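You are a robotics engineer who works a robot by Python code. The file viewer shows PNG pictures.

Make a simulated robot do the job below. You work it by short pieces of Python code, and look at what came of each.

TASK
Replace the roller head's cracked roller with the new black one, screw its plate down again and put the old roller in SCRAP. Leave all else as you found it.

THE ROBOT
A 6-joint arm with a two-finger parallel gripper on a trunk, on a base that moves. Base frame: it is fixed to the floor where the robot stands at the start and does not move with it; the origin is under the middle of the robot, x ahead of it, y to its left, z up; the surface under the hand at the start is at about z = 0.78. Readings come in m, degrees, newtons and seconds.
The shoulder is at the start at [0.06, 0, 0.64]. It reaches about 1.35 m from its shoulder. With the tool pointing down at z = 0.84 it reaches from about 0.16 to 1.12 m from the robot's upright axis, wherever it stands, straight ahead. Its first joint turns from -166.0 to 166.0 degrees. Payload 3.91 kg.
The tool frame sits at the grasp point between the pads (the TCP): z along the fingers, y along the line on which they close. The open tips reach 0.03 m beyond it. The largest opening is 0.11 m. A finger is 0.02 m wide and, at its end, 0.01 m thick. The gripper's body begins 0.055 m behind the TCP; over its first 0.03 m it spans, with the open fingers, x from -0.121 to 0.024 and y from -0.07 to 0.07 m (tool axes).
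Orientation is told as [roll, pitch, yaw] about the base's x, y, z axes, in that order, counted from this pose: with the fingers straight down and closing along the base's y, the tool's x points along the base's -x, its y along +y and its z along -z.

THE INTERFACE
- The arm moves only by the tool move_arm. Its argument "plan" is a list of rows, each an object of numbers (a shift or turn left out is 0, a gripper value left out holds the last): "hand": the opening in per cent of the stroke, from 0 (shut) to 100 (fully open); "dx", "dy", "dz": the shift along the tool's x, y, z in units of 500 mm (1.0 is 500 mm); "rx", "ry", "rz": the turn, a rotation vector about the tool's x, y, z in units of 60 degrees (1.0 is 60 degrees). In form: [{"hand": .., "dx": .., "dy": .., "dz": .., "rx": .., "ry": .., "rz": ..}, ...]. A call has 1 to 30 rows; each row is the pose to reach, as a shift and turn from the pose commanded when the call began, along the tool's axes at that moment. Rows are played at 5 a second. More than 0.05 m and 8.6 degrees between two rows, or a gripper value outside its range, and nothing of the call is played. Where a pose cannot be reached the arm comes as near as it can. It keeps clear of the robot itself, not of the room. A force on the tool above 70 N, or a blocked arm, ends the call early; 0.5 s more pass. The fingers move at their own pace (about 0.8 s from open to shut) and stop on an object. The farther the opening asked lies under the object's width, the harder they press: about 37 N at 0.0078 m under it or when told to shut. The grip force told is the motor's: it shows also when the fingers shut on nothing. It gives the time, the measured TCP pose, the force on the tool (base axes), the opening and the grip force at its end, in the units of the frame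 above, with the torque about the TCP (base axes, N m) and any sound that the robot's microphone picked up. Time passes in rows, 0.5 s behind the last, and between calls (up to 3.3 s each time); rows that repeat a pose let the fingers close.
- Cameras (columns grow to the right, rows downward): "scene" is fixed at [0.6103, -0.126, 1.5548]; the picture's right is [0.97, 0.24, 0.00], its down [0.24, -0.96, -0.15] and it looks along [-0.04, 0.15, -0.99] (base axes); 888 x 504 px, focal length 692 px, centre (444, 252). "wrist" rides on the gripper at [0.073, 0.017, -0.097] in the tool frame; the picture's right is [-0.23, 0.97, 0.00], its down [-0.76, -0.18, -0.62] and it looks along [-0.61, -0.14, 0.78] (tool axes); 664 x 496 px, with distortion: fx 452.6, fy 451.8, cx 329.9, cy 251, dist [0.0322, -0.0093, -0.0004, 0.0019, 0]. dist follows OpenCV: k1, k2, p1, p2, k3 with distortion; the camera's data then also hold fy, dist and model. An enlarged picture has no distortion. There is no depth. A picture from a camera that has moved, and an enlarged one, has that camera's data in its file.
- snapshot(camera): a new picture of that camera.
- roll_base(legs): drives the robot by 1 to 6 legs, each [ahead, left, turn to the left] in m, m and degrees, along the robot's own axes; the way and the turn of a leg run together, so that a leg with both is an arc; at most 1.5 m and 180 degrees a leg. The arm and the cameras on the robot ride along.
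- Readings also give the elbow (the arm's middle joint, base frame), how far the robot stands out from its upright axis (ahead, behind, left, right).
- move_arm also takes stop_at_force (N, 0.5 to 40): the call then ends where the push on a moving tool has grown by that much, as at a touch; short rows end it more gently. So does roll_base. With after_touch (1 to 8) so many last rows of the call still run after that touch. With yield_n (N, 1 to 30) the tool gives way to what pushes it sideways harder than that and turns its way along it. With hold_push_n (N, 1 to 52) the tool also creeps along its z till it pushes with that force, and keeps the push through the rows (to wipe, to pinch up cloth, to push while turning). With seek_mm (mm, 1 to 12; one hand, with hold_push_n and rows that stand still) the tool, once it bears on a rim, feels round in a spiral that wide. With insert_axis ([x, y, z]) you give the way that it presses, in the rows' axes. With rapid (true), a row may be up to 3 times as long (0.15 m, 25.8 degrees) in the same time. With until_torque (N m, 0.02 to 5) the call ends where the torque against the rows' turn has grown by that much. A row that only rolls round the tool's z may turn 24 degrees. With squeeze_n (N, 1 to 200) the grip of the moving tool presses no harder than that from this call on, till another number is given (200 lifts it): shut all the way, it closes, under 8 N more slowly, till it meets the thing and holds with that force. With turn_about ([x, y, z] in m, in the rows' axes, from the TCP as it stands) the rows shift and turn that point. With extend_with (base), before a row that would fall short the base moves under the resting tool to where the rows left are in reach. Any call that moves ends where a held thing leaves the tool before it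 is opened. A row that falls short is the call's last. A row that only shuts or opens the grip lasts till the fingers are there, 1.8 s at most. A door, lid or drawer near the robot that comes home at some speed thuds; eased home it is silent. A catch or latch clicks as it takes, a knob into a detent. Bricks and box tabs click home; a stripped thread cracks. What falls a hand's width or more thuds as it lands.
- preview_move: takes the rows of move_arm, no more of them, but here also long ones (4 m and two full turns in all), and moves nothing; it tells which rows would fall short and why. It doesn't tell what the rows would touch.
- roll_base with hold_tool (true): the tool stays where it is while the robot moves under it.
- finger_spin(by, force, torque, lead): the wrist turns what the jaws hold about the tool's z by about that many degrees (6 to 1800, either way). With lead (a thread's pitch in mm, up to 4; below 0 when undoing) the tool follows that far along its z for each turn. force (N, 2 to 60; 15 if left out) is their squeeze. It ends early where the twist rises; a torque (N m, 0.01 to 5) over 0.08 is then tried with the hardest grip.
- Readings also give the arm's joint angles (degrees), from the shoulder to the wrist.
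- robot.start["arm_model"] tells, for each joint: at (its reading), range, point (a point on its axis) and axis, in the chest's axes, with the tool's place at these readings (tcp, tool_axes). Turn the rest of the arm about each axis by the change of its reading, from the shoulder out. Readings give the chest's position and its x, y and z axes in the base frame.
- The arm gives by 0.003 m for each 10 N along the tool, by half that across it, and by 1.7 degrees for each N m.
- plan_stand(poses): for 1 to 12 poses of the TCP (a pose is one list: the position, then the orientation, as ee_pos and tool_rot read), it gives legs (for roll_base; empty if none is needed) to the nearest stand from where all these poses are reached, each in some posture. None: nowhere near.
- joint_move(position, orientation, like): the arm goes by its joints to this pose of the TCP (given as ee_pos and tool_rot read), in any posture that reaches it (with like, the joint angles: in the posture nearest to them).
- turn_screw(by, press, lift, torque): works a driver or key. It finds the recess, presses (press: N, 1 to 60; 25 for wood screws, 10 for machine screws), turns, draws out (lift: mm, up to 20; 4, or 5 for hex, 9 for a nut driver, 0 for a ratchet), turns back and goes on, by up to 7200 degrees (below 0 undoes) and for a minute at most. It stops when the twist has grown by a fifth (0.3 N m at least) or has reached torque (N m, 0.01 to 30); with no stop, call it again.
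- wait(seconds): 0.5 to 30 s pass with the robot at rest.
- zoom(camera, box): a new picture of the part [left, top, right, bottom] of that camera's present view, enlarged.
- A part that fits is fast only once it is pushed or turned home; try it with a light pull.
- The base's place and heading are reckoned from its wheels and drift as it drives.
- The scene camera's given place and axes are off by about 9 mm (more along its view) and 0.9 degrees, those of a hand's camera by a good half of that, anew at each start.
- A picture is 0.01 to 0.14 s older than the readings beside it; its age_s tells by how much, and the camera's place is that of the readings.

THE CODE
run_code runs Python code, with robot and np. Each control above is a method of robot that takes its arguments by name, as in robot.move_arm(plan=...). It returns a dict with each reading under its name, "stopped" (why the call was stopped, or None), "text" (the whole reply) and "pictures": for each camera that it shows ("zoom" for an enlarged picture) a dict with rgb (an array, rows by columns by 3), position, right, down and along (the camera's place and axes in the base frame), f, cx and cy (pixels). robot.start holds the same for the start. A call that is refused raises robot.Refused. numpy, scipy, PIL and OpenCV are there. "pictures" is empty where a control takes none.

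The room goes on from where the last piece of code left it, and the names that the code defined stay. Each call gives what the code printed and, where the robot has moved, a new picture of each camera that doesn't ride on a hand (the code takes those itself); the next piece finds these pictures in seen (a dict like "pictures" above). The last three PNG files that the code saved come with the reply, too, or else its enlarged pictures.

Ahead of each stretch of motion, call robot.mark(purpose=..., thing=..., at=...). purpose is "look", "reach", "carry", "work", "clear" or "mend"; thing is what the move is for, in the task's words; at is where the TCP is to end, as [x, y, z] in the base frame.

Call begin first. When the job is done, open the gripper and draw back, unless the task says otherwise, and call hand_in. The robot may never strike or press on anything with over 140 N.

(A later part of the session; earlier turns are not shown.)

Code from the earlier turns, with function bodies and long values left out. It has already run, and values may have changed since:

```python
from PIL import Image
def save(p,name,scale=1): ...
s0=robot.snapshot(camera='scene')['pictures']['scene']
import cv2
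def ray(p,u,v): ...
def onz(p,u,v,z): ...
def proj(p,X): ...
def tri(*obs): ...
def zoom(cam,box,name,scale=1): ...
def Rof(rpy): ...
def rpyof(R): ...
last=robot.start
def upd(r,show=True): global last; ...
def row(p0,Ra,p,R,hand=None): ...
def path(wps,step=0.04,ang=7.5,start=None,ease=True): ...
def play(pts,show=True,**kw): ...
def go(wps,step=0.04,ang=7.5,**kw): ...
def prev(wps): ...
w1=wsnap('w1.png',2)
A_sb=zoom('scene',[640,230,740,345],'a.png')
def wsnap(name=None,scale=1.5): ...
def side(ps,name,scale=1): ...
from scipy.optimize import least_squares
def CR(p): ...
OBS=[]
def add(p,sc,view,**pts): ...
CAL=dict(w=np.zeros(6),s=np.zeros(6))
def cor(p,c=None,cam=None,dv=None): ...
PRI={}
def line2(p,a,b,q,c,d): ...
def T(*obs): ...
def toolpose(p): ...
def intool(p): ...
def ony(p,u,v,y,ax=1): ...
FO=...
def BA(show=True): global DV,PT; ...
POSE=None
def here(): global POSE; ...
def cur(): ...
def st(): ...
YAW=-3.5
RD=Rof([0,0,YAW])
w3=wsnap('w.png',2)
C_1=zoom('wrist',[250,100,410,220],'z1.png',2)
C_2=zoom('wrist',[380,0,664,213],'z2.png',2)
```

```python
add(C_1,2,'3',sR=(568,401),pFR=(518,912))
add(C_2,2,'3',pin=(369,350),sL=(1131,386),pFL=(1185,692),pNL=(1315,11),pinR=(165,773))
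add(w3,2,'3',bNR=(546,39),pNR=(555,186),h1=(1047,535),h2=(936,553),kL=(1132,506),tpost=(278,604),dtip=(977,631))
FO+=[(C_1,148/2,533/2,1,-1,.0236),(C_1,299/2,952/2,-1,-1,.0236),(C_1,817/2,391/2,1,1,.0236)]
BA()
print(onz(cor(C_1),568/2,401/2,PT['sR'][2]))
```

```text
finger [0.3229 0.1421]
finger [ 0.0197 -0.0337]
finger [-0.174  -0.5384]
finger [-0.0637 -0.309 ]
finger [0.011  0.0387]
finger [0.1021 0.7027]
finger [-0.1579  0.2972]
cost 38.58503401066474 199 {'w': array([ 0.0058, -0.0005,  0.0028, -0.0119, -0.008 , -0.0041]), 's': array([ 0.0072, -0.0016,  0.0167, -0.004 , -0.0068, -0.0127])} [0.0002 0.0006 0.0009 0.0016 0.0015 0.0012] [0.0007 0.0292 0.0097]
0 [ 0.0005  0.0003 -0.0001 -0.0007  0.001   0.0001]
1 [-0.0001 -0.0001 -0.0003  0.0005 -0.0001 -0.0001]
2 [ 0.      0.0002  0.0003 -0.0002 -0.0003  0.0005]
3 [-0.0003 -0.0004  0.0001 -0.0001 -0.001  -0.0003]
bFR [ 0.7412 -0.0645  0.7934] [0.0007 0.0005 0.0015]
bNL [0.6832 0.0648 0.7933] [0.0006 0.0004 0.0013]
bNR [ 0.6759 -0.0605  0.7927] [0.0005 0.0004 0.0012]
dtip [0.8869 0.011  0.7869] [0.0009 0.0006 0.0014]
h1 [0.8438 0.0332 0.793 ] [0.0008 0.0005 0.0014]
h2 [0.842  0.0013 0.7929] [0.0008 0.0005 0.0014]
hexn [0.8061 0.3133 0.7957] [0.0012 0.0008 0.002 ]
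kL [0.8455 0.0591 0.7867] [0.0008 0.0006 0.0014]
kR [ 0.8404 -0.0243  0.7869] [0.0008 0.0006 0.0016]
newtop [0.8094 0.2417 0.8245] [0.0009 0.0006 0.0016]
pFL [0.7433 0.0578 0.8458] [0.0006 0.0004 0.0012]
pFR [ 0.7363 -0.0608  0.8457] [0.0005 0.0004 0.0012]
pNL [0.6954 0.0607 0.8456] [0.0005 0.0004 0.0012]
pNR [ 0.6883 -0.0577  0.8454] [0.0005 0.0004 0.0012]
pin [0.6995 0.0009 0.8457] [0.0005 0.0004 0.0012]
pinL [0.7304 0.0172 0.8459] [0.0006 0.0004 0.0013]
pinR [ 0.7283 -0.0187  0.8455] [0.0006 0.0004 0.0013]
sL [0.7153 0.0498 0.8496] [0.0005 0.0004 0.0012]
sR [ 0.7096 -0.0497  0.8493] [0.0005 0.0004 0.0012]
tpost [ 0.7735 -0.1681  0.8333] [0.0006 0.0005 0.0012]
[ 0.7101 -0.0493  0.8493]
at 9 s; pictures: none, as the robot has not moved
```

```python
def rel(ds,hand=None,**kw):
    """rows as base-frame shifts from the commanded pose"""
    _,R=here(); pl=[]
    for d in ds:
        v=R.T@np.array(d[:3],float)/0.5; o=dict(dx=float(v[0]),dy=float(v[1]),dz=float(v[2]))
        h=d[3] if len(d)>3 else hand
        if h is not None: o['hand']=h/0.11*100
        pl.append(o)
    r=upd(robot.move_arm(plan=pl,**kw)); st(); return r
r=rel([[0.0002,0,-0.022]]+[[0.0002,0,-0.022-0.001*i] for i in range(1,11)],stop_at_force=2.5)
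print(r['text'])
p=zoom('wrist',[230,110,410,245],'z1.png',1.5)
```

```text
t 12.1 pos [0.7101, -0.051, 0.8744] rot [0.1, 0.2, -3.2] F [-1.1, 0.1, 1.1] T [0.04, 0.02, 0.02] w 0.0237 g 0.4 q [4.5, 7.0, 0.0, 102.6, 0.0, 70.4, -1.1] stop: stopped in row 9: the force on the tool changed by as much as was asked; the commanded pose now lies on the row's line, as far along as the tool got {"joints allow a turn about the tool's z of": [170.0, -170.0], 'stopped in row 9': "the force on the tool changed by as much as was asked; the commanded pose now lies on the row's line, as far along as the tool got"}
at [ 0.7107 -0.0496  0.8748] [-0.01  0.22 -3.44]
clock: 12.1
ee_pos: [0.7101, -0.051, 0.8744]
tool_rot: [0.1, 0.2, -3.2]
wrist_force: [-1.1, 0.1, 1.1]
wrist_torque: [0.04, 0.02, 0.02]
gripper_width: 0.0237
grasp_force: 0.4
joint angles: [4.5, 7.0, 0.0, 102.6, 0.0, 70.4, -1.1]
elbow: [0.1762, -0.0079, 1.2247]
joints allow a turn about the tool's z of: [170.0, -170.0]
robot x, y, heading: [-0.001, -0.0006, 0.0]
stands out: [0.836, 0.305, 0.305, 0.305]
chest position: [0.0632, 0.0006, 0.6404]
chest axes: [[1.0, 0.0001, -0.0035], [-0.0001, 1.0, 0.0002], [0.0035, -0.0002, 1.0]]
stopped in row 9: the force on the tool changed by as much as was asked; the commanded pose now lies on the row's line, as far along as the tool got
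at 12 s; pictures: scene, z1.png
```

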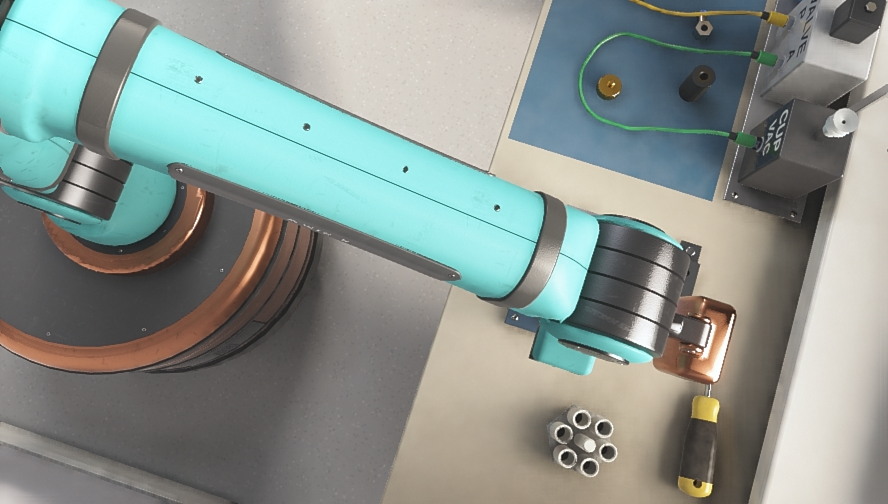

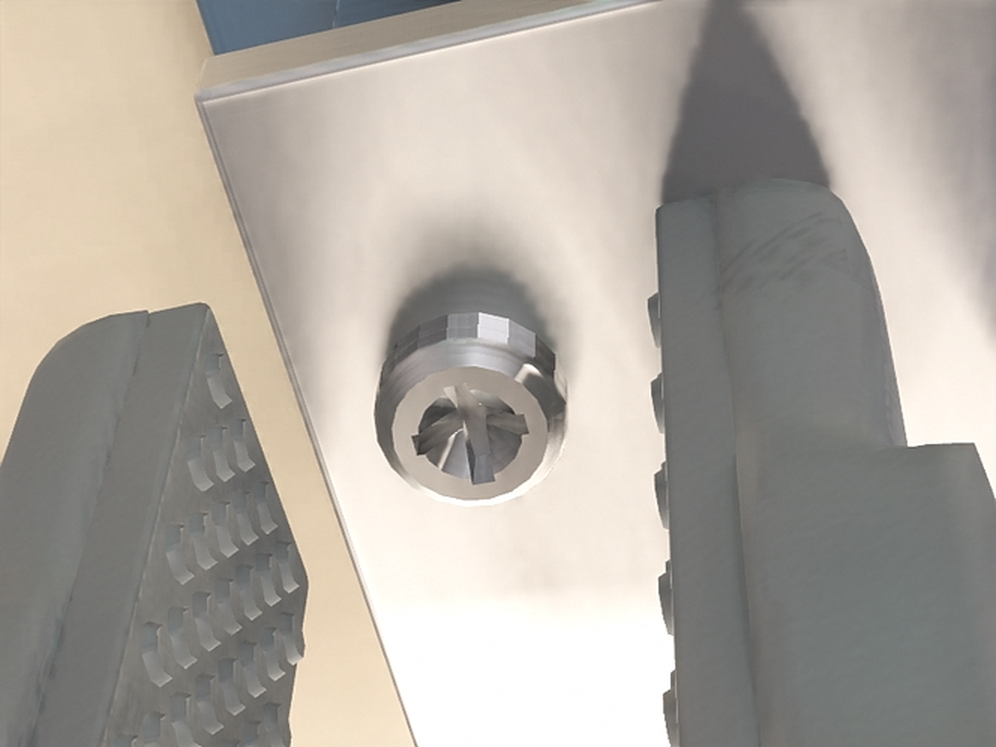

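```python
def tz(p,u,v,z,sc=1.5): return ony(cor(intool(p)),(u+.5)/sc-.5,(v+.5)/sc-.5,z,2)
print(tz(p,470,432,0.0252), tz(p,375,420,0.027),tz(p,567,410,0.027), tz(p,197,98,0.0292), onz(cor(p),197/1.5,98/1.5,0.8456))
```

```text
[0.0007 0.0001 0.0252] [ 0.0016 -0.0052  0.027 ] [-0.0002  0.0054  0.027 ] [ 0.0211 -0.0095  0.0292] [ 0.689  -0.0579  0.8456]
at 12 s; pictures: none, as the robot has not moved
```

```python
robot.mark(purpose='work',thing='right screw of the plate',at=[0.710,-0.0495,0.876])
r=rel([[-0.0007,0.0001,0.0006]],hand=0.019)
r=upd(robot.finger_spin(by=-120,force=37,torque=0.6,lead=-1.0)); print(r['text']); st()
p=zoom('wrist',[230,110,410,245],'z1.png',1.5)
```

```text
t 13.5 pos [0.7097, -0.0513, 0.8744] rot [0.1, 0.2, -3.4] F [0.5, 0.0, 0.6] T [-0.03, 0.01, 0.0] w 0.0185 g 0.2 q [4.5, 7.0, 0.0, 102.6, 0.0, 70.5, -1.2] stop: None {"joints allow a turn about the tool's z of": [170.0, -170.0]}
at [ 0.7106 -0.0524  0.8746] [-0.    0.24 -3.43]
t 19.1 pos [0.7104, -0.0513, 0.8761] rot [0.5, -0.2, 116.7] F [0.5, -0.2, -0.4] T [0.0, -0.02, 0.01] w 0.0176 g 0.1 q [4.4, 7.1, 0.0, 102.2, 0.0, 71.0, -121.2] stop: None {'mean force': [-0.16, 0.23, -1.29], 'fingers rolled': -120.0, 'strokes': 2}
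clock: 19.1
ee_pos: [0.7104, -0.0513, 0.8761]
tool_rot: [0.5, -0.2, 116.7]
wrist_force: [0.5, -0.2, -0.4]
mean force: [-0.16, 0.23, -1.29]
wrist_torque: [0.0, -0.02, 0.01]
gripper_width: 0.0176
grasp_force: 0.1
joint angles: [4.4, 7.1, 0.0, 102.2, 0.0, 71.0, -121.2]
elbow: [0.1803, -0.0078, 1.2234]
robot x, y, heading: [-0.001, -0.0006, 0.0]
stands out: [0.772, 0.305, 0.305, 0.305]
chest position: [0.0632, 0.0006, 0.6404]
chest axes: [[1.0, 0.0, -0.0036], [0.0, 1.0, 0.0002], [0.0036, -0.0002, 1.0]]
fingers rolled: -120.0
strokes: 2
at [ 0.7104 -0.0512  0.8766] [  0.51  -0.2  116.66]
at 19 s; pictures: scene, z1.png
```

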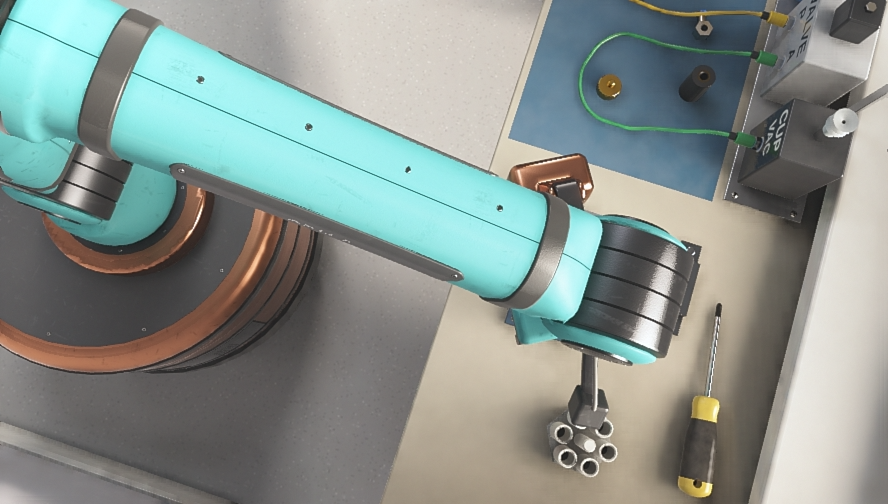

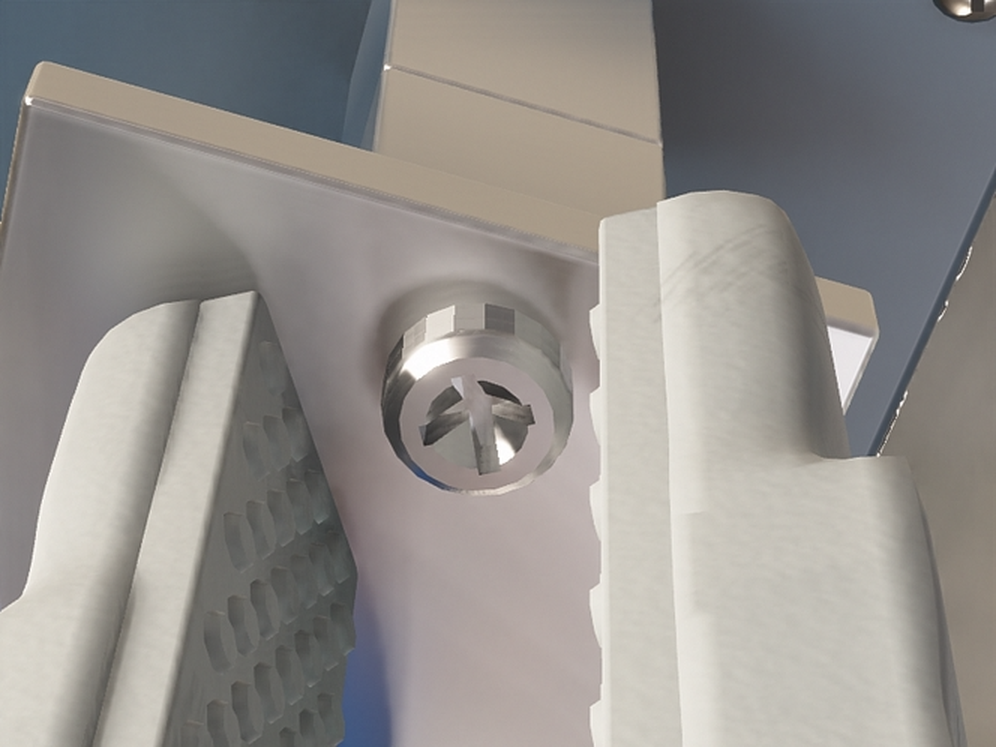

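```python
print(tz(p,478,423,0.0258))
r=upd(robot.finger_spin(by=-1440,force=20,lead=-0.8)); st()
p=zoom('wrist',[230,110,410,245],'z1.png',1.5)
```

```text
[0.0008 0.0006 0.0258]
t 82.2 pos [0.7098, -0.0495, 0.8849] rot [-0.6, -0.4, 117.3] F [0.3, -0.3, -0.5] T [-0.03, 0.01, 0.0] w 0.0094 g 20.9 q [4.6, 6.5, 0.0, 102.1, 0.6, 70.8, -122.0] stop: it has come off its thread and is still held {'fingers rolled': -1440.0, 'strokes': 9}
at [ 0.7091 -0.0492  0.8848] [ -0.58  -0.25 117.19]
at 82 s; pictures: scene, z1.png
```

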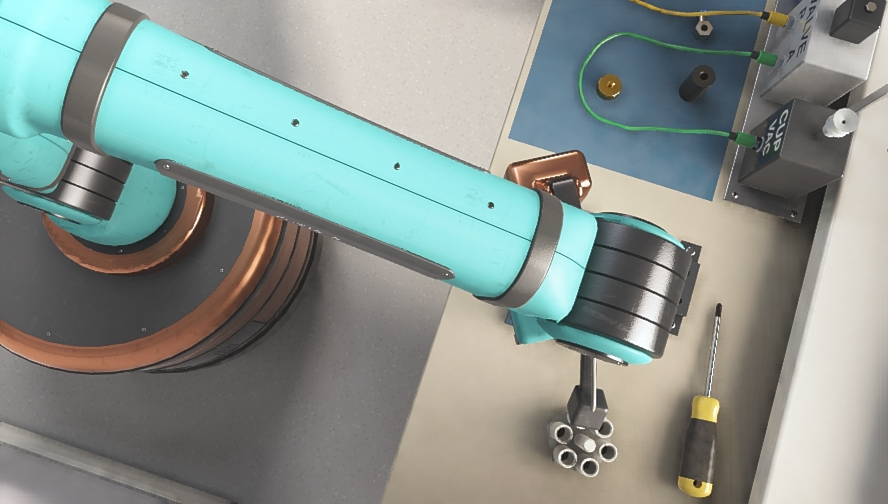

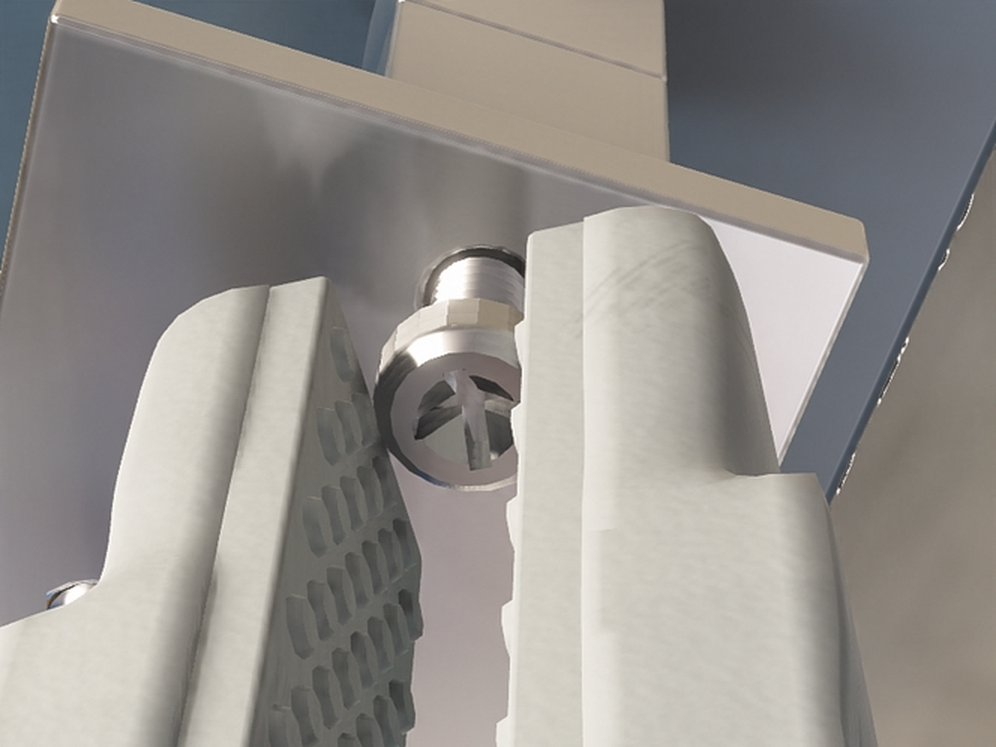

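```python
print(tz(p,467,420,0.0255))
robot.mark(purpose='carry',thing='right screw of the plate',at=[0.842,0.0013,0.824])
r=rel([[0,0,0.005],[0,0,0.013],[0,0,0.025],[0,0,0.04],[0,0,0.048]])
w4=wsnap('w.png',2); p=zoom('wrist',[230,80,410,215],'z1.png',1.5)
```

```text
[0.0013 0.0001 0.0255]
t 83.6 pos [0.7112, -0.0507, 0.9342] rot [-0.5, -0.4, 117.3] F [0.6, 0.7, -0.3] T [0.0, 0.02, -0.02] w 0.0094 g 36.9 q [4.6, 5.7, 0.0, 97.9, 0.6, 75.9, -121.9] stop: None {"joints allow a turn about the tool's z of": [290.0, -50.0]}
at [ 0.7094 -0.0496  0.9327] [ -0.56  -0.23 117.17]
at 84 s; pictures: scene, w.png, z1.png
```

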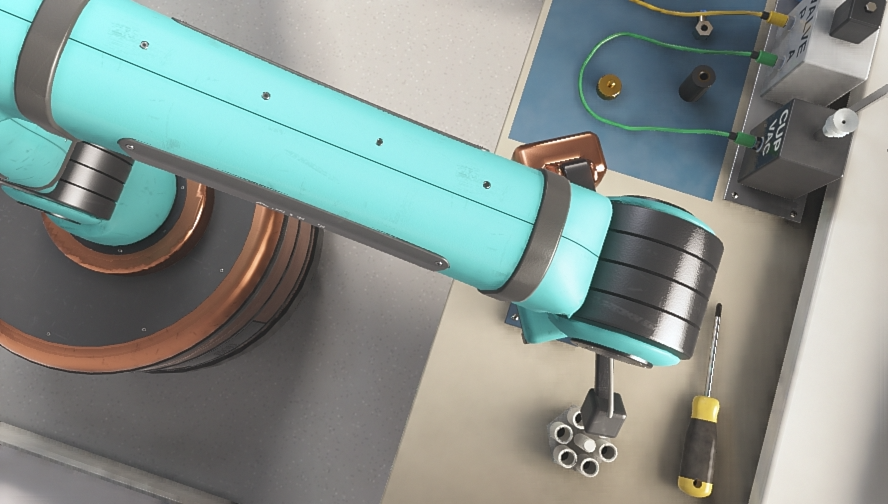

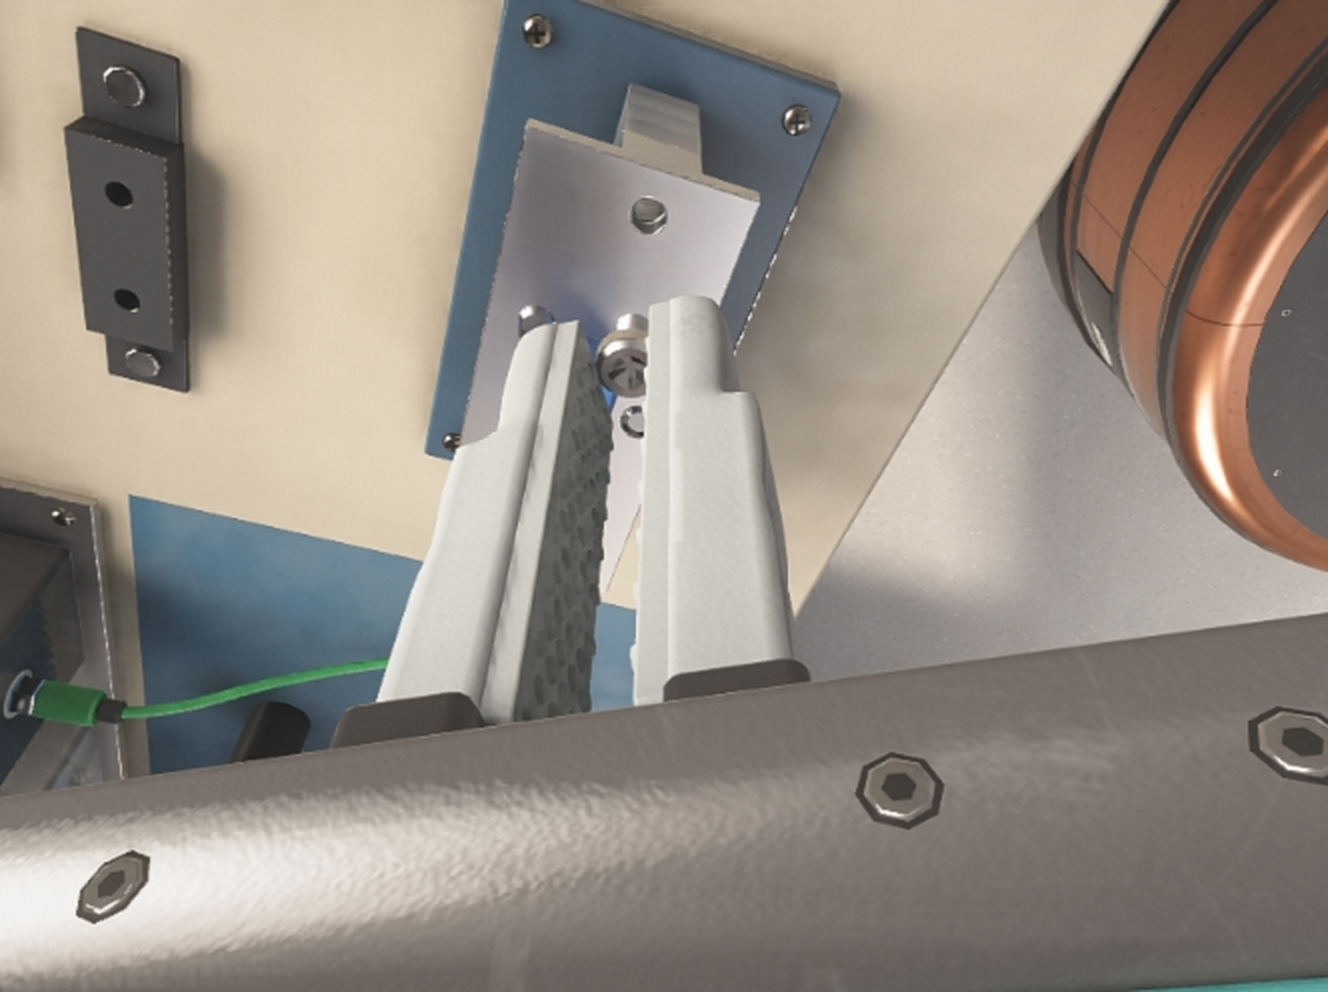

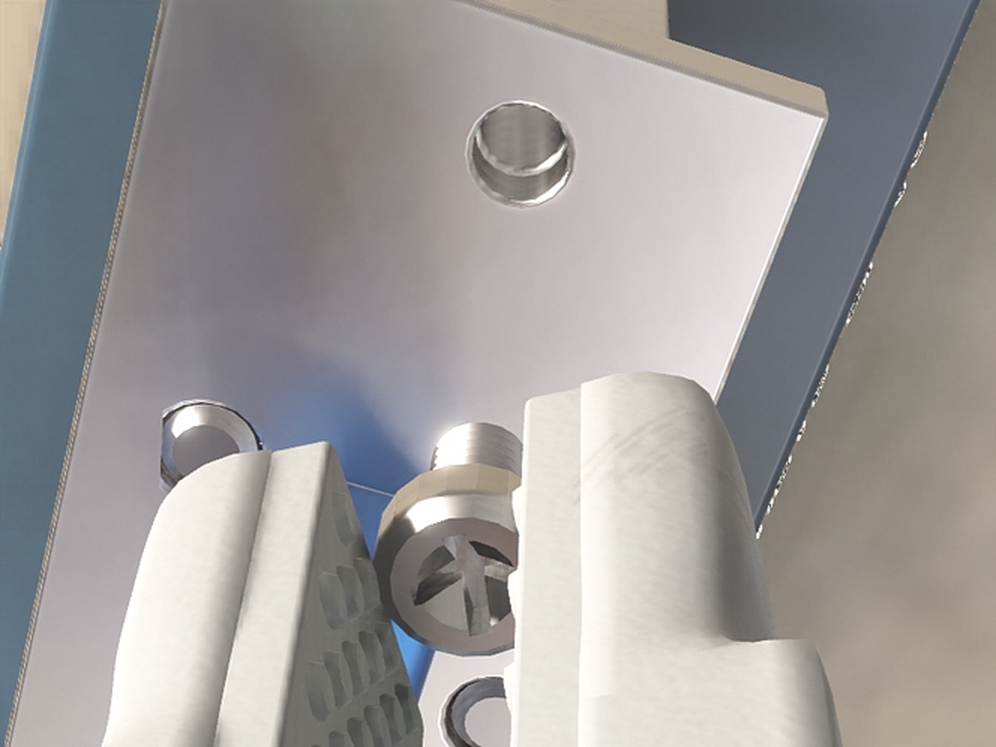

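```python
import inspect
add(w4,2,'4',h2=(118,194),h1=(127,299),kR=(122,88),kL=(141,364),bFR=(536,32),bNR=(797,121),pFR=(526,127),pNR=(759,203),matc=(130,494))
add(s0,1,'s',matc=(712.5,201)); add(w1,2,'1',matc=(636,359))
SV=[0.0008,0.0015]
def BA(show=True):
    global PT,DV
    names=sorted({o[0] for o in OBS if len({q[4] for q in OBS if q[0]==o[0]})>1}); views=sorted({o[4] for o in OBS}-{'s'})
    X0=[tri(*[(cor(o[1]),o[2],o[3]) for o in OBS if o[0]==n])[0] for n in names]
    nv=len(views); FT=[(intool(o[0]),)+tuple(o[1:]) for o in FO]
    def f(x,det=False):
        res=[];cache={}
        for k,p,u,v,vw in OBS:
            if k not in names: continue
            if id(p) not in cache: cache[id(p)]=cor(p,x[6:12]) if vw=='s' else cor(p,x[:6],dv=x[12+6*views.index(vw):18+6*views.index(vw)])
            i=12+6*nv+3*names.index(k)
            e=(proj(cache[id(p)],x[i:i+3])-[u,v])/(0.8 if p.get('dist') is None else 0.5); res+=list(e)
            if det and np.abs(e).max()>2.5: print('big',k,vw,e)
        for p,u,v,sx,sy,w in FT:
            e=(proj(cor(p,x[:6]),[sx*x[-1],sy*(w/2+x[-3]),x[-2]])-[u,v])/2; res+=list(e)
        res+=[(x[-1]-0.01)/0.0005,(x[-2]-0.03)/0.001,x[-3]/0.0005]
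        res+=list(x[:3]/0.003)+list(x[3:6]/0.005)+list(x[6:9]/0.007)+list(x[9:12]/0.01)
        for j in range(nv): res+=list(x[12+6*j:15+6*j]/SV[0])+list(x[15+6*j:18+6*j]/SV[1])
        return np.array(res)
    s=least_squares(f,np.r_[CAL['w'],CAL['s'],np.zeros(6*nv),np.ravel(X0),0,0.03,0.01],x_scale=0.001); f(s.x,True)
    sd=np.sqrt(np.diag(np.linalg.inv(s.jac.T@s.jac)))
    CAL['w']=s.x[:6];CAL['s']=s.x[6:12]; PT={n:s.x[12+6*nv+3*i:15+6*nv+3*i] for i,n in enumerate(names)}; DV={v:s.x[12+6*j:18+6*j] for j,v in enumerate(views)}
    print('cost',s.cost,len(s.fun),CAL,sd[:6],s.x[-3:]); 
    if show:
        for j,v in enumerate(views): print(v,s.x[12+6*j:18+6*j])
        for i,n in enumerate(names): print(n,PT[n],sd[12+6*nv+3*i:15+6*nv+3*i])
BA()
def over(p,circs,name,sc=1.5,tool=True):
    q=cor(intool(p)) if tool else cor(p)
    im=cv2.resize(np.ascontiguousarray(p['rgb']),None,fx=sc,fy=sc,interpolation=cv2.INTER_CUBIC)
    for i,(c,rad) in enumerate(circs):
        pts=np.array([(proj(q,np.array(c)+rad*np.array([np.cos(a),np.sin(a),0]))+.5)*sc-.5 for a in np.linspace(0,2*np.pi,60)])
        cv2.polylines(im,[np.round(pts*16).astype(np.int32)],True,[(255,0,0),(0,200,0),(0,0,255),(255,0,255)][i%4],1,cv2.LINE_AA,4)
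    Image.fromarray(im).save(name)
hd=tz(p,467,586,0.0255); print(hd, tz(p,431,460,0.036),tz(p,523,450,0.036),ony(cor(intool(p)),472/1.5,422/1.5,hd[0]+0.0029,0))
print('hole',onz(cor(p),521/1.5,153/1.5,0.8456),onz(cor(p),467/1.5,153/1.5,0.8456))
over(p,[(hd,0.004),(hd+[0,0,0.004],0.0053),(hd+[0,0,0.012],0.003)],'o.png')
R117=Rof([0,0,117])
go([([0.80,-0.014,0.915],R117),([0.842,0.0013,0.86],R117),([0.842,0.0013,0.842],R117)]); st()
p=zoom('wrist',[230,80,410,215],'z1.png',1.5)
```

```text
cost 38.36270255771349 227 {'w': array([ 0.0059, -0.0005,  0.0029, -0.0116, -0.0086, -0.0049]), 's': array([ 0.0068, -0.0017,  0.0166, -0.0047, -0.0065, -0.0125])} [0.0002 0.0006 0.0008 0.0017 0.0014 0.0009] [0.0007 0.0293 0.0097]
0 [ 0.0004  0.0003 -0.0002 -0.0005  0.0005 -0.0001]
1 [-0.0002 -0.0002 -0.0007  0.0004  0.0003  0.0001]
2 [ 0.0001  0.0003  0.0004  0.0001 -0.0007  0.0007]
3 [-0.0006 -0.0005  0.0002 -0.0004 -0.0015 -0.0003]
4 [-0.0005  0.0003  0.0002 -0.0006 -0.0004 -0.0002]
bFR [ 0.7414 -0.0648  0.7924] [0.0006 0.0005 0.0015]
bNL [0.6832 0.0645 0.7927] [0.0006 0.0005 0.0014]
bNR [ 0.6757 -0.0609  0.7924] [0.0005 0.0005 0.0013]
dtip [0.8871 0.0106 0.7862] [0.0009 0.0006 0.0015]
h1 [0.844  0.0328 0.7922] [0.0008 0.0006 0.0014]
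h2 [0.8421 0.0009 0.7923] [0.0008 0.0006 0.0014]
hexn [0.8064 0.3135 0.7945] [0.0011 0.0011 0.0019]
kL [0.8456 0.0588 0.7861] [0.0008 0.0006 0.0014]
kR [ 0.8405 -0.0247  0.7863] [0.0008 0.0006 0.0015]
matc [0.8593 0.1218 0.7789] [0.001  0.0009 0.0017]
newtop [0.8097 0.2417 0.8236] [0.0009 0.0008 0.0016]
pFL [0.7433 0.0575 0.8453] [0.0006 0.0005 0.0012]
pFR [ 0.7362 -0.0612  0.8454] [0.0006 0.0005 0.0012]
pNL [0.6953 0.0604 0.8451] [0.0005 0.0005 0.0012]
pNR [ 0.6881 -0.0581  0.8453] [0.0005 0.0005 0.0012]
pin [0.6994 0.0005 0.8453] [0.0005 0.0005 0.0012]
pinL [0.7304 0.0168 0.8455] [0.0006 0.0005 0.0014]
pinR [ 0.7283 -0.0191  0.8451] [0.0006 0.0005 0.0013]
sL [0.7153 0.0495 0.8491] [0.0006 0.0005 0.0012]
sR [ 0.7095 -0.0501  0.849 ] [0.0005 0.0005 0.0012]
tpost [ 0.7734 -0.1685  0.8331] [0.0007 0.0006 0.0013]
[0.0013 0.0001 0.0255] [ 0.0039 -0.0018  0.036 ] [0.0033 0.0036 0.036 ] [0.0042 0.0007 0.039 ]
hole [ 0.7087 -0.0506  0.8456] [ 0.7126 -0.0496  0.8456]
t 85.4 pos [0.842, 0.0012, 0.8427] rot [-0.2, 0.1, 117.2] F [-0.3, 0.3, -0.2] T [0.01, 0.01, -0.01] w 0.0094 g 37.1 q [-0.1, 19.6, 0.0, 89.0, 0.0, 70.8, -117.0] stop: None {"joints allow a turn about the tool's z of": [290.0, -50.0]}
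at [0.8424 0.002  0.8416] [ -0.23   0.25 117.15]
at 85 s; pictures: scene, o.png, z1.png
```

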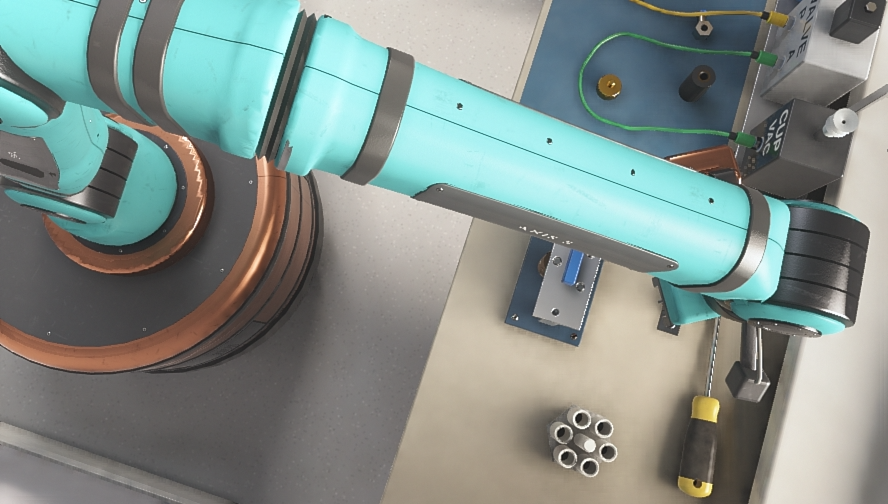

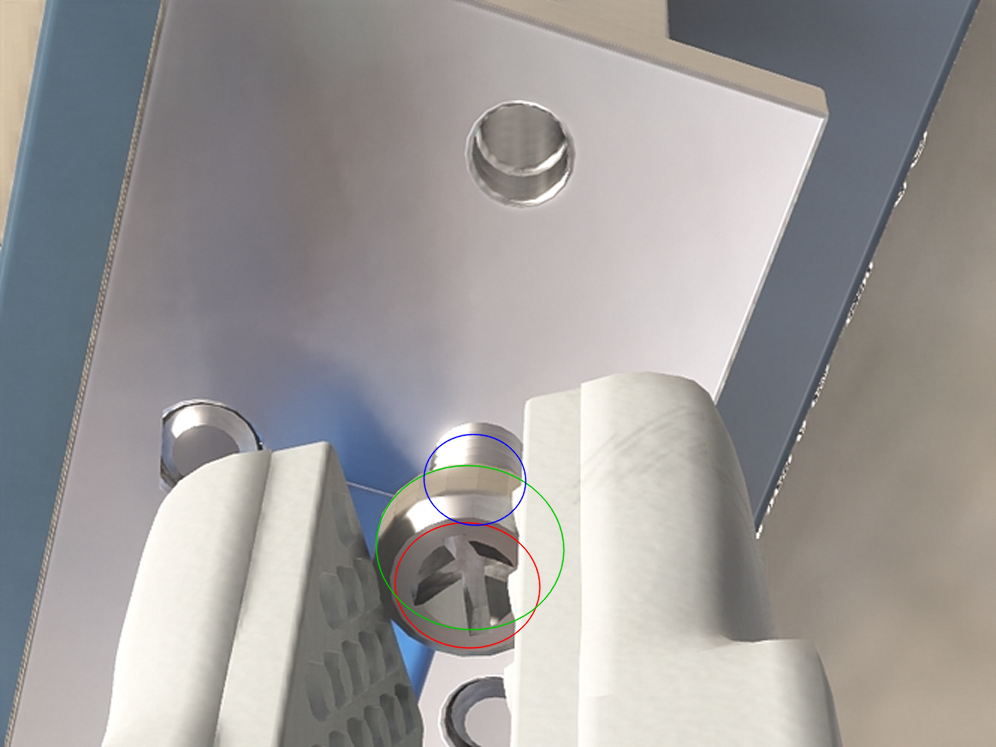

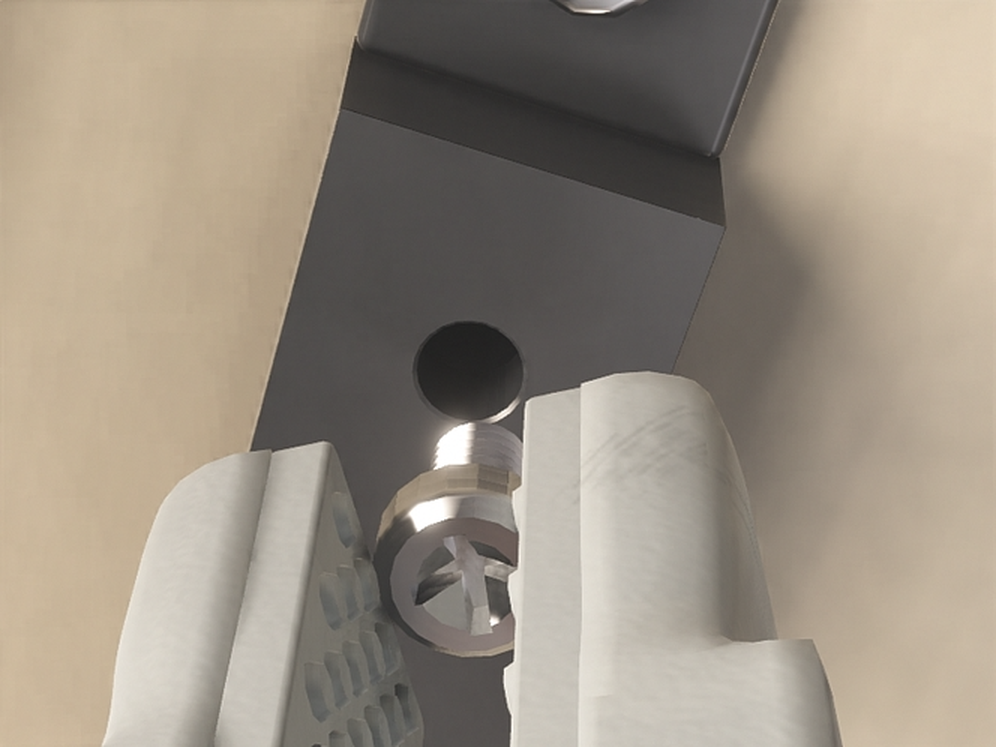

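```python
h=tz(p,470,372,0.0497); print(h, np.linalg.norm(tz(p,414,372,0.0497)-tz(p,526,372,0.0497)))
print(np.linalg.norm(tz(p,342,108,0.0497)-tz(p,725,229,0.0497)), np.linalg.norm(onz(cor(A_sb),335,347,0.7923)-onz(cor(A_sb),428,378,0.7923)))
print(here()[1]@(h-[0.0015,0.0003,0.0497]))
```

```text
[ 0.0023 -0.0003  0.0497] 0.007006686794922464
0.02379467067336158 0.023635056637319667
[ 0.0009 -0.0004  0.    ]
at 85 s; pictures: none, as the robot has not moved
```

```python
r=rel([[0.0009,-0.0004,-0.004],[0.0009,-0.0004,-0.008]]+[[0.0009,-0.0004,-0.008-0.001*i] for i in range(1,15)],stop_at_force=2.5)
p=zoom('wrist',[230,80,410,215],'z1.png',1.5)
```

```text
t 88.4 pos [0.8432, 0.0002, 0.8283] rot [-0.3, 0.1, 117.2] F [0.3, -0.3, 0.9] T [0.02, 0.02, 0.01] w 0.0094 g 37.3 q [0.0, 20.2, 0.0, 89.9, 0.0, 69.4, -117.2] stop: stopped in row 13: the force on the tool changed by as much as was asked; the commanded pose now lies on the row's line, as far along as the tool got {"joints allow a turn about the tool's z of": [290.0, -50.0], 'stopped in row 13': "the force on the tool changed by as much as was asked; the commanded pose now lies on the row's line, as far along as the tool got"}
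at [0.8423 0.0004 0.8266] [ -0.24   0.12 117.24]
at 88 s; pictures: scene, z1.png
```

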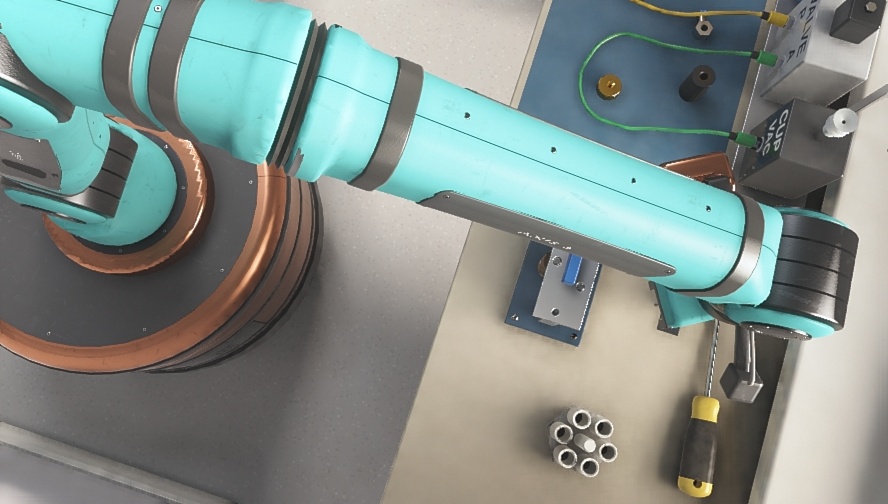

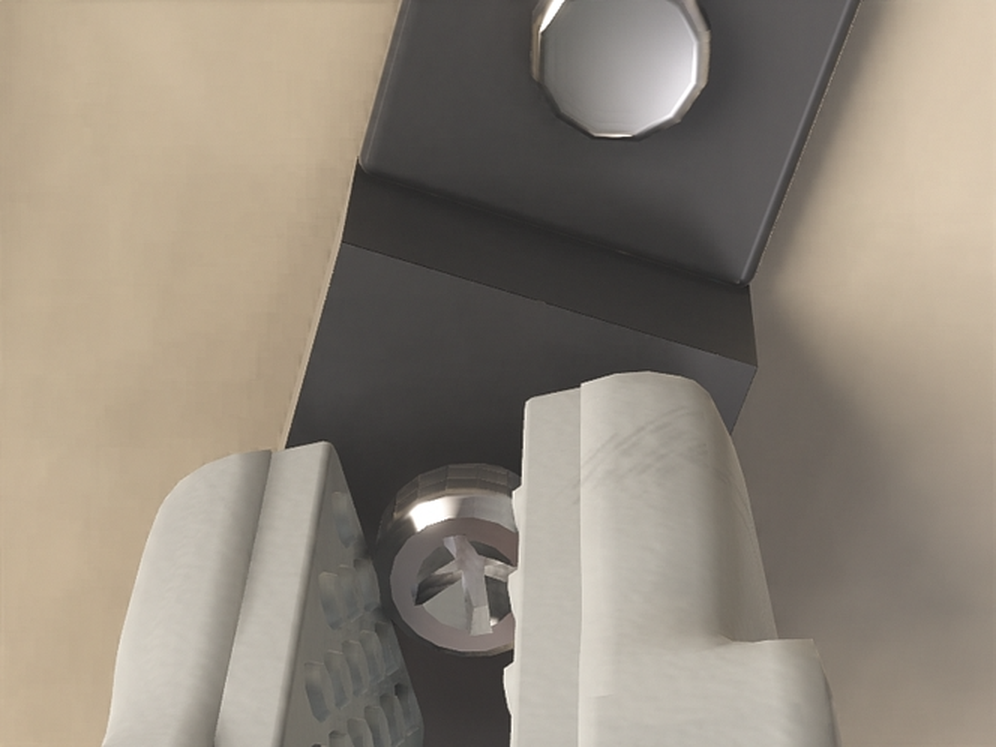

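```python
pp=p
for z in (0.030,0.033,0.035,0.037):
    a,b=tz(p,342,241,z),tz(p,757,367,z); a0,b0=tz(p,342,108,0.0497),tz(p,725,229,0.0497)
    print(z,np.linalg.norm(a-b),h+(a+b-a0-b0)/2)
q=zoom('wrist',[290,145,350,190],'z1.png',1.5)
im=np.clip((q['rgb']/255.)**0.5*255,0,255).astype(np.uint8); Image.fromarray(im).save('z1.png')
```

```text
0.03 0.023083666523369926 [0.0026 0.0009 0.03  ]
0.033 0.023640281590968794 [0.0012 0.0006 0.033 ]
0.035 0.024011358302701395 [0.0003 0.0004 0.035 ]
0.037 0.02438243501443397 [-0.0006  0.0001  0.037 ]
at 88 s; pictures: z1.png
```

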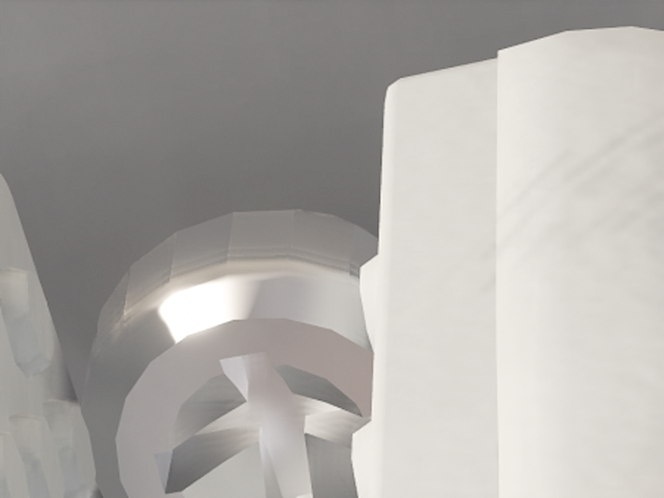

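```python
def cur():
    t,R=here(); t2=np.array(last['ee_pos'])
    return ((t+t2)/2 if np.linalg.norm(t-t2)<0.004 else t),R
PARK2=cur()[0]; print(PARK2)
robot.mark(purpose='clear',thing='right screw of the plate',at=list(PARK2+[0,0,0.03]))
r=rel([[0,0,0],[0,0,0],[0,0,0],[0,0,0.006],[0,0,0.025]],hand=0.022)
p=zoom('wrist',[230,80,410,215],'z1.png',1.5)
robot.mark(purpose='reach',thing='left screw of the plate',at=[0.7153,0.0495,0.8755])
go([([0.825,0.015,0.905],Rof([0,0,95])),([0.74,0.045,0.92],Rof([0,0,20])),([0.7153,0.0495,0.91],Rof([0,0,2])),([0.7153,0.0495,0.892],RD)],ang=8.3); st()
p=zoom('wrist',[230,80,410,215],'z2.png',1.5)
```

```text
[0.8427 0.0003 0.8275]
t 90.2 pos [0.8413, 0.0007, 0.8513] rot [-0.3, 0.1, 117.2] F [0.3, 0.2, 0.1] T [-0.02, 0.0, -0.01] w 0.0223 g 0.0 q [0.0, 19.4, 0.0, 88.3, 0.0, 71.8, -117.2] stop: None {"joints allow a turn about the tool's z of": [290.0, -50.0]}
at [ 0.841  -0.0004  0.8506] [ -0.2    0.11 117.13]
t 94.1 pos [0.7179, 0.0515, 0.8936] rot [0.1, 0.2, -3.5] F [-0.1, -0.3, 0.1] T [-0.02, -0.01, 0.0] w 0.0223 g 0.0 q [-4.3, 7.2, 0.0, 100.3, 0.1, 72.5, 7.8] stop: None {"joints allow a turn about the tool's z of": [160.0, -180.0]}
at [0.7159 0.0502 0.8935] [ 0.14  0.22 -3.5 ]
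at 94 s; pictures: scene, z1.png, z2.png
```

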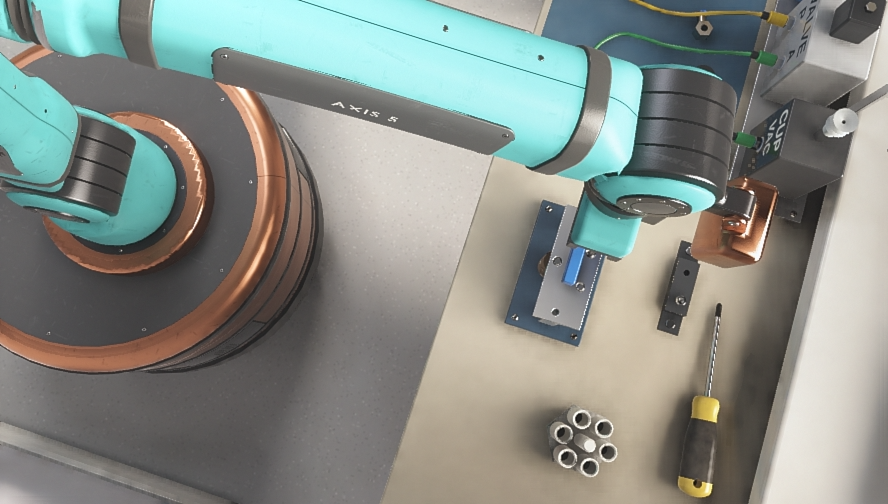

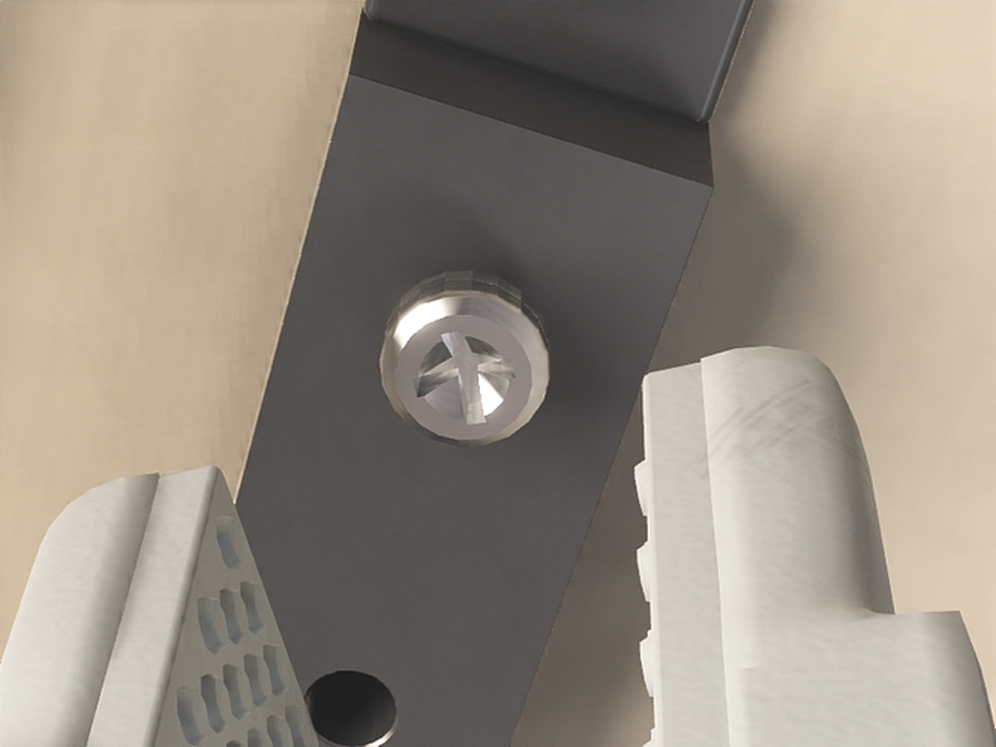

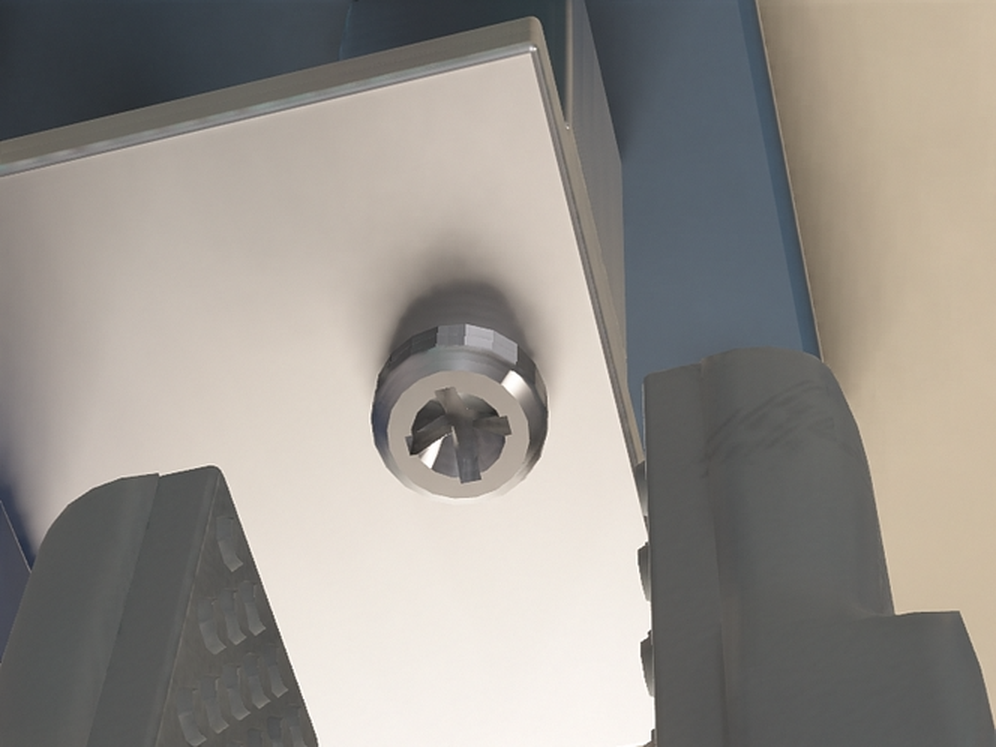

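```python
s=tz(p,459,436,0.8935-0.8494); print(s); d=here()[1]@[s[0],s[1],0]; print(d)
r=rel([[d[0],d[1],-0.014]]+[[d[0],d[1],-0.014-0.001*i] for i in range(1,9)],hand=0.019,stop_at_force=2.5)
p=zoom('wrist',[230,110,410,245],'z1.png',1.5)
```

```text
[ 0.001  -0.0012  0.0441]
[-0.001  -0.0011  0.    ]
t 96.7 pos [0.7162, 0.0488, 0.8741] rot [0.0, 0.3, -3.5] F [0.6, 0.4, 1.6] T [0.0, -0.03, -0.01] w 0.0193 g 0.0 q [-4.2, 7.5, 0.0, 101.9, 0.1, 70.6, 7.7] stop: stopped in row 9: the force on the tool changed by as much as was asked; the commanded pose now lies on the row's line, as far along as the tool got {"joints allow a turn about the tool's z of": [160.0, -180.0], 'stopped in row 9': "the force on the tool changed by as much as was asked; the commanded pose now lies on the row's line, as far along as the tool got"}
at [0.7164 0.0474 0.8739] [-0.04  0.25 -3.59]
at 97 s; pictures: scene, z1.png
```

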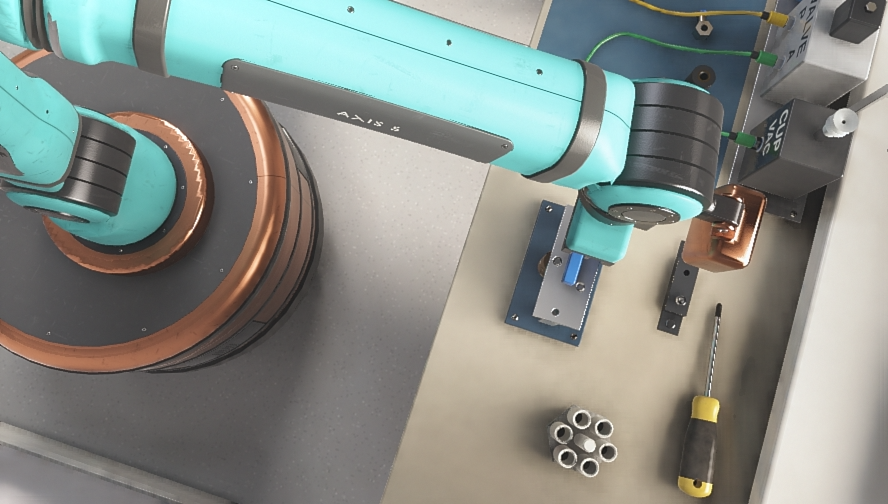

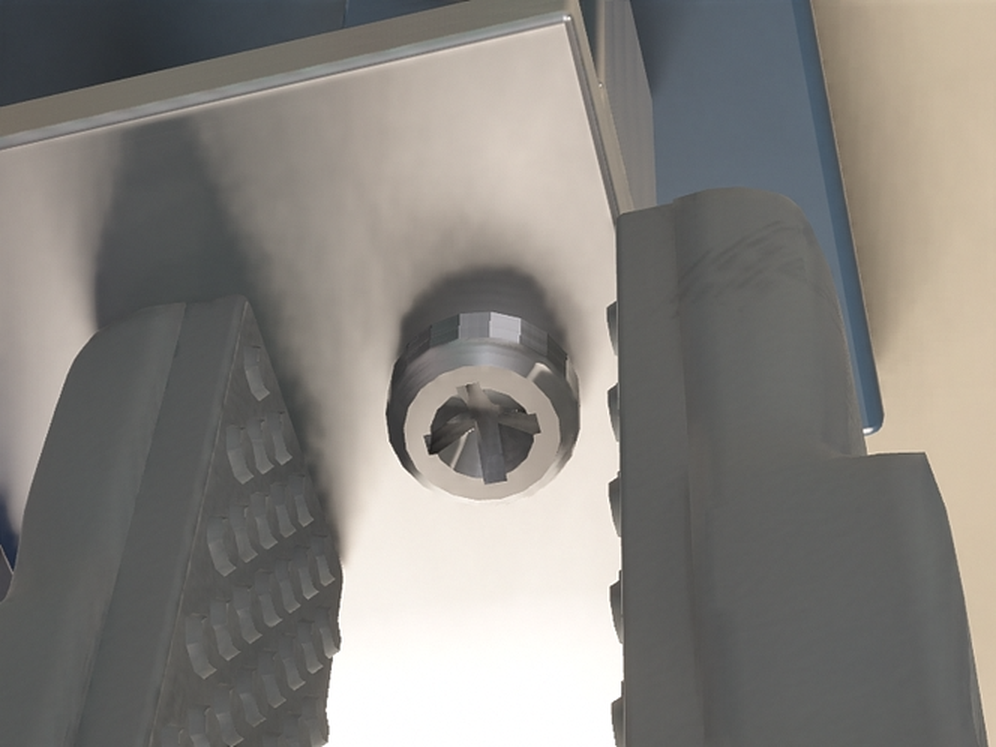

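```python
print(tz(p,483,432,0.0252))
robot.mark(purpose='work',thing='left screw of the plate',at=[0.7155,0.049,0.884])
r=rel([[-0.0007,0.0007,0.0007]])
r=upd(robot.finger_spin(by=-1800,force=37,torque=0.6,lead=-0.8)); st()
p=zoom('wrist',[230,110,410,245],'z1.png',1.5)
```

```text
[0.0006 0.0008 0.0252]
t 97.3 pos [0.7171, 0.0491, 0.8766] rot [0.0, 0.3, -3.5] F [0.2, -1.4, -0.7] T [0.01, -0.05, 0.04] w 0.0194 g 0.0 q [-4.3, 7.6, 0.0, 101.8, 0.1, 70.7, 7.8] stop: None {"joints allow a turn about the tool's z of": [160.0, -180.0]}
at [0.7179 0.0504 0.876 ] [ 0.15  0.37 -3.54]
t 159.7 pos [0.7169, 0.0479, 0.8809] rot [-0.7, -0.4, 156.4] F [0.0, -0.4, 0.0] T [-0.03, 0.01, 0.03] w 0.0175 g 0.1 q [-4.0, 7.3, 0.0, 101.6, 0.8, 70.9, -152.7] stop: None {'mean force': [0.53, 0.22, -1.48], 'fingers rolled': -1420.0, 'strokes': 9}
at [0.7155 0.0487 0.8804] [ -0.64  -0.27 156.47]
at 160 s; pictures: scene, z1.png
```

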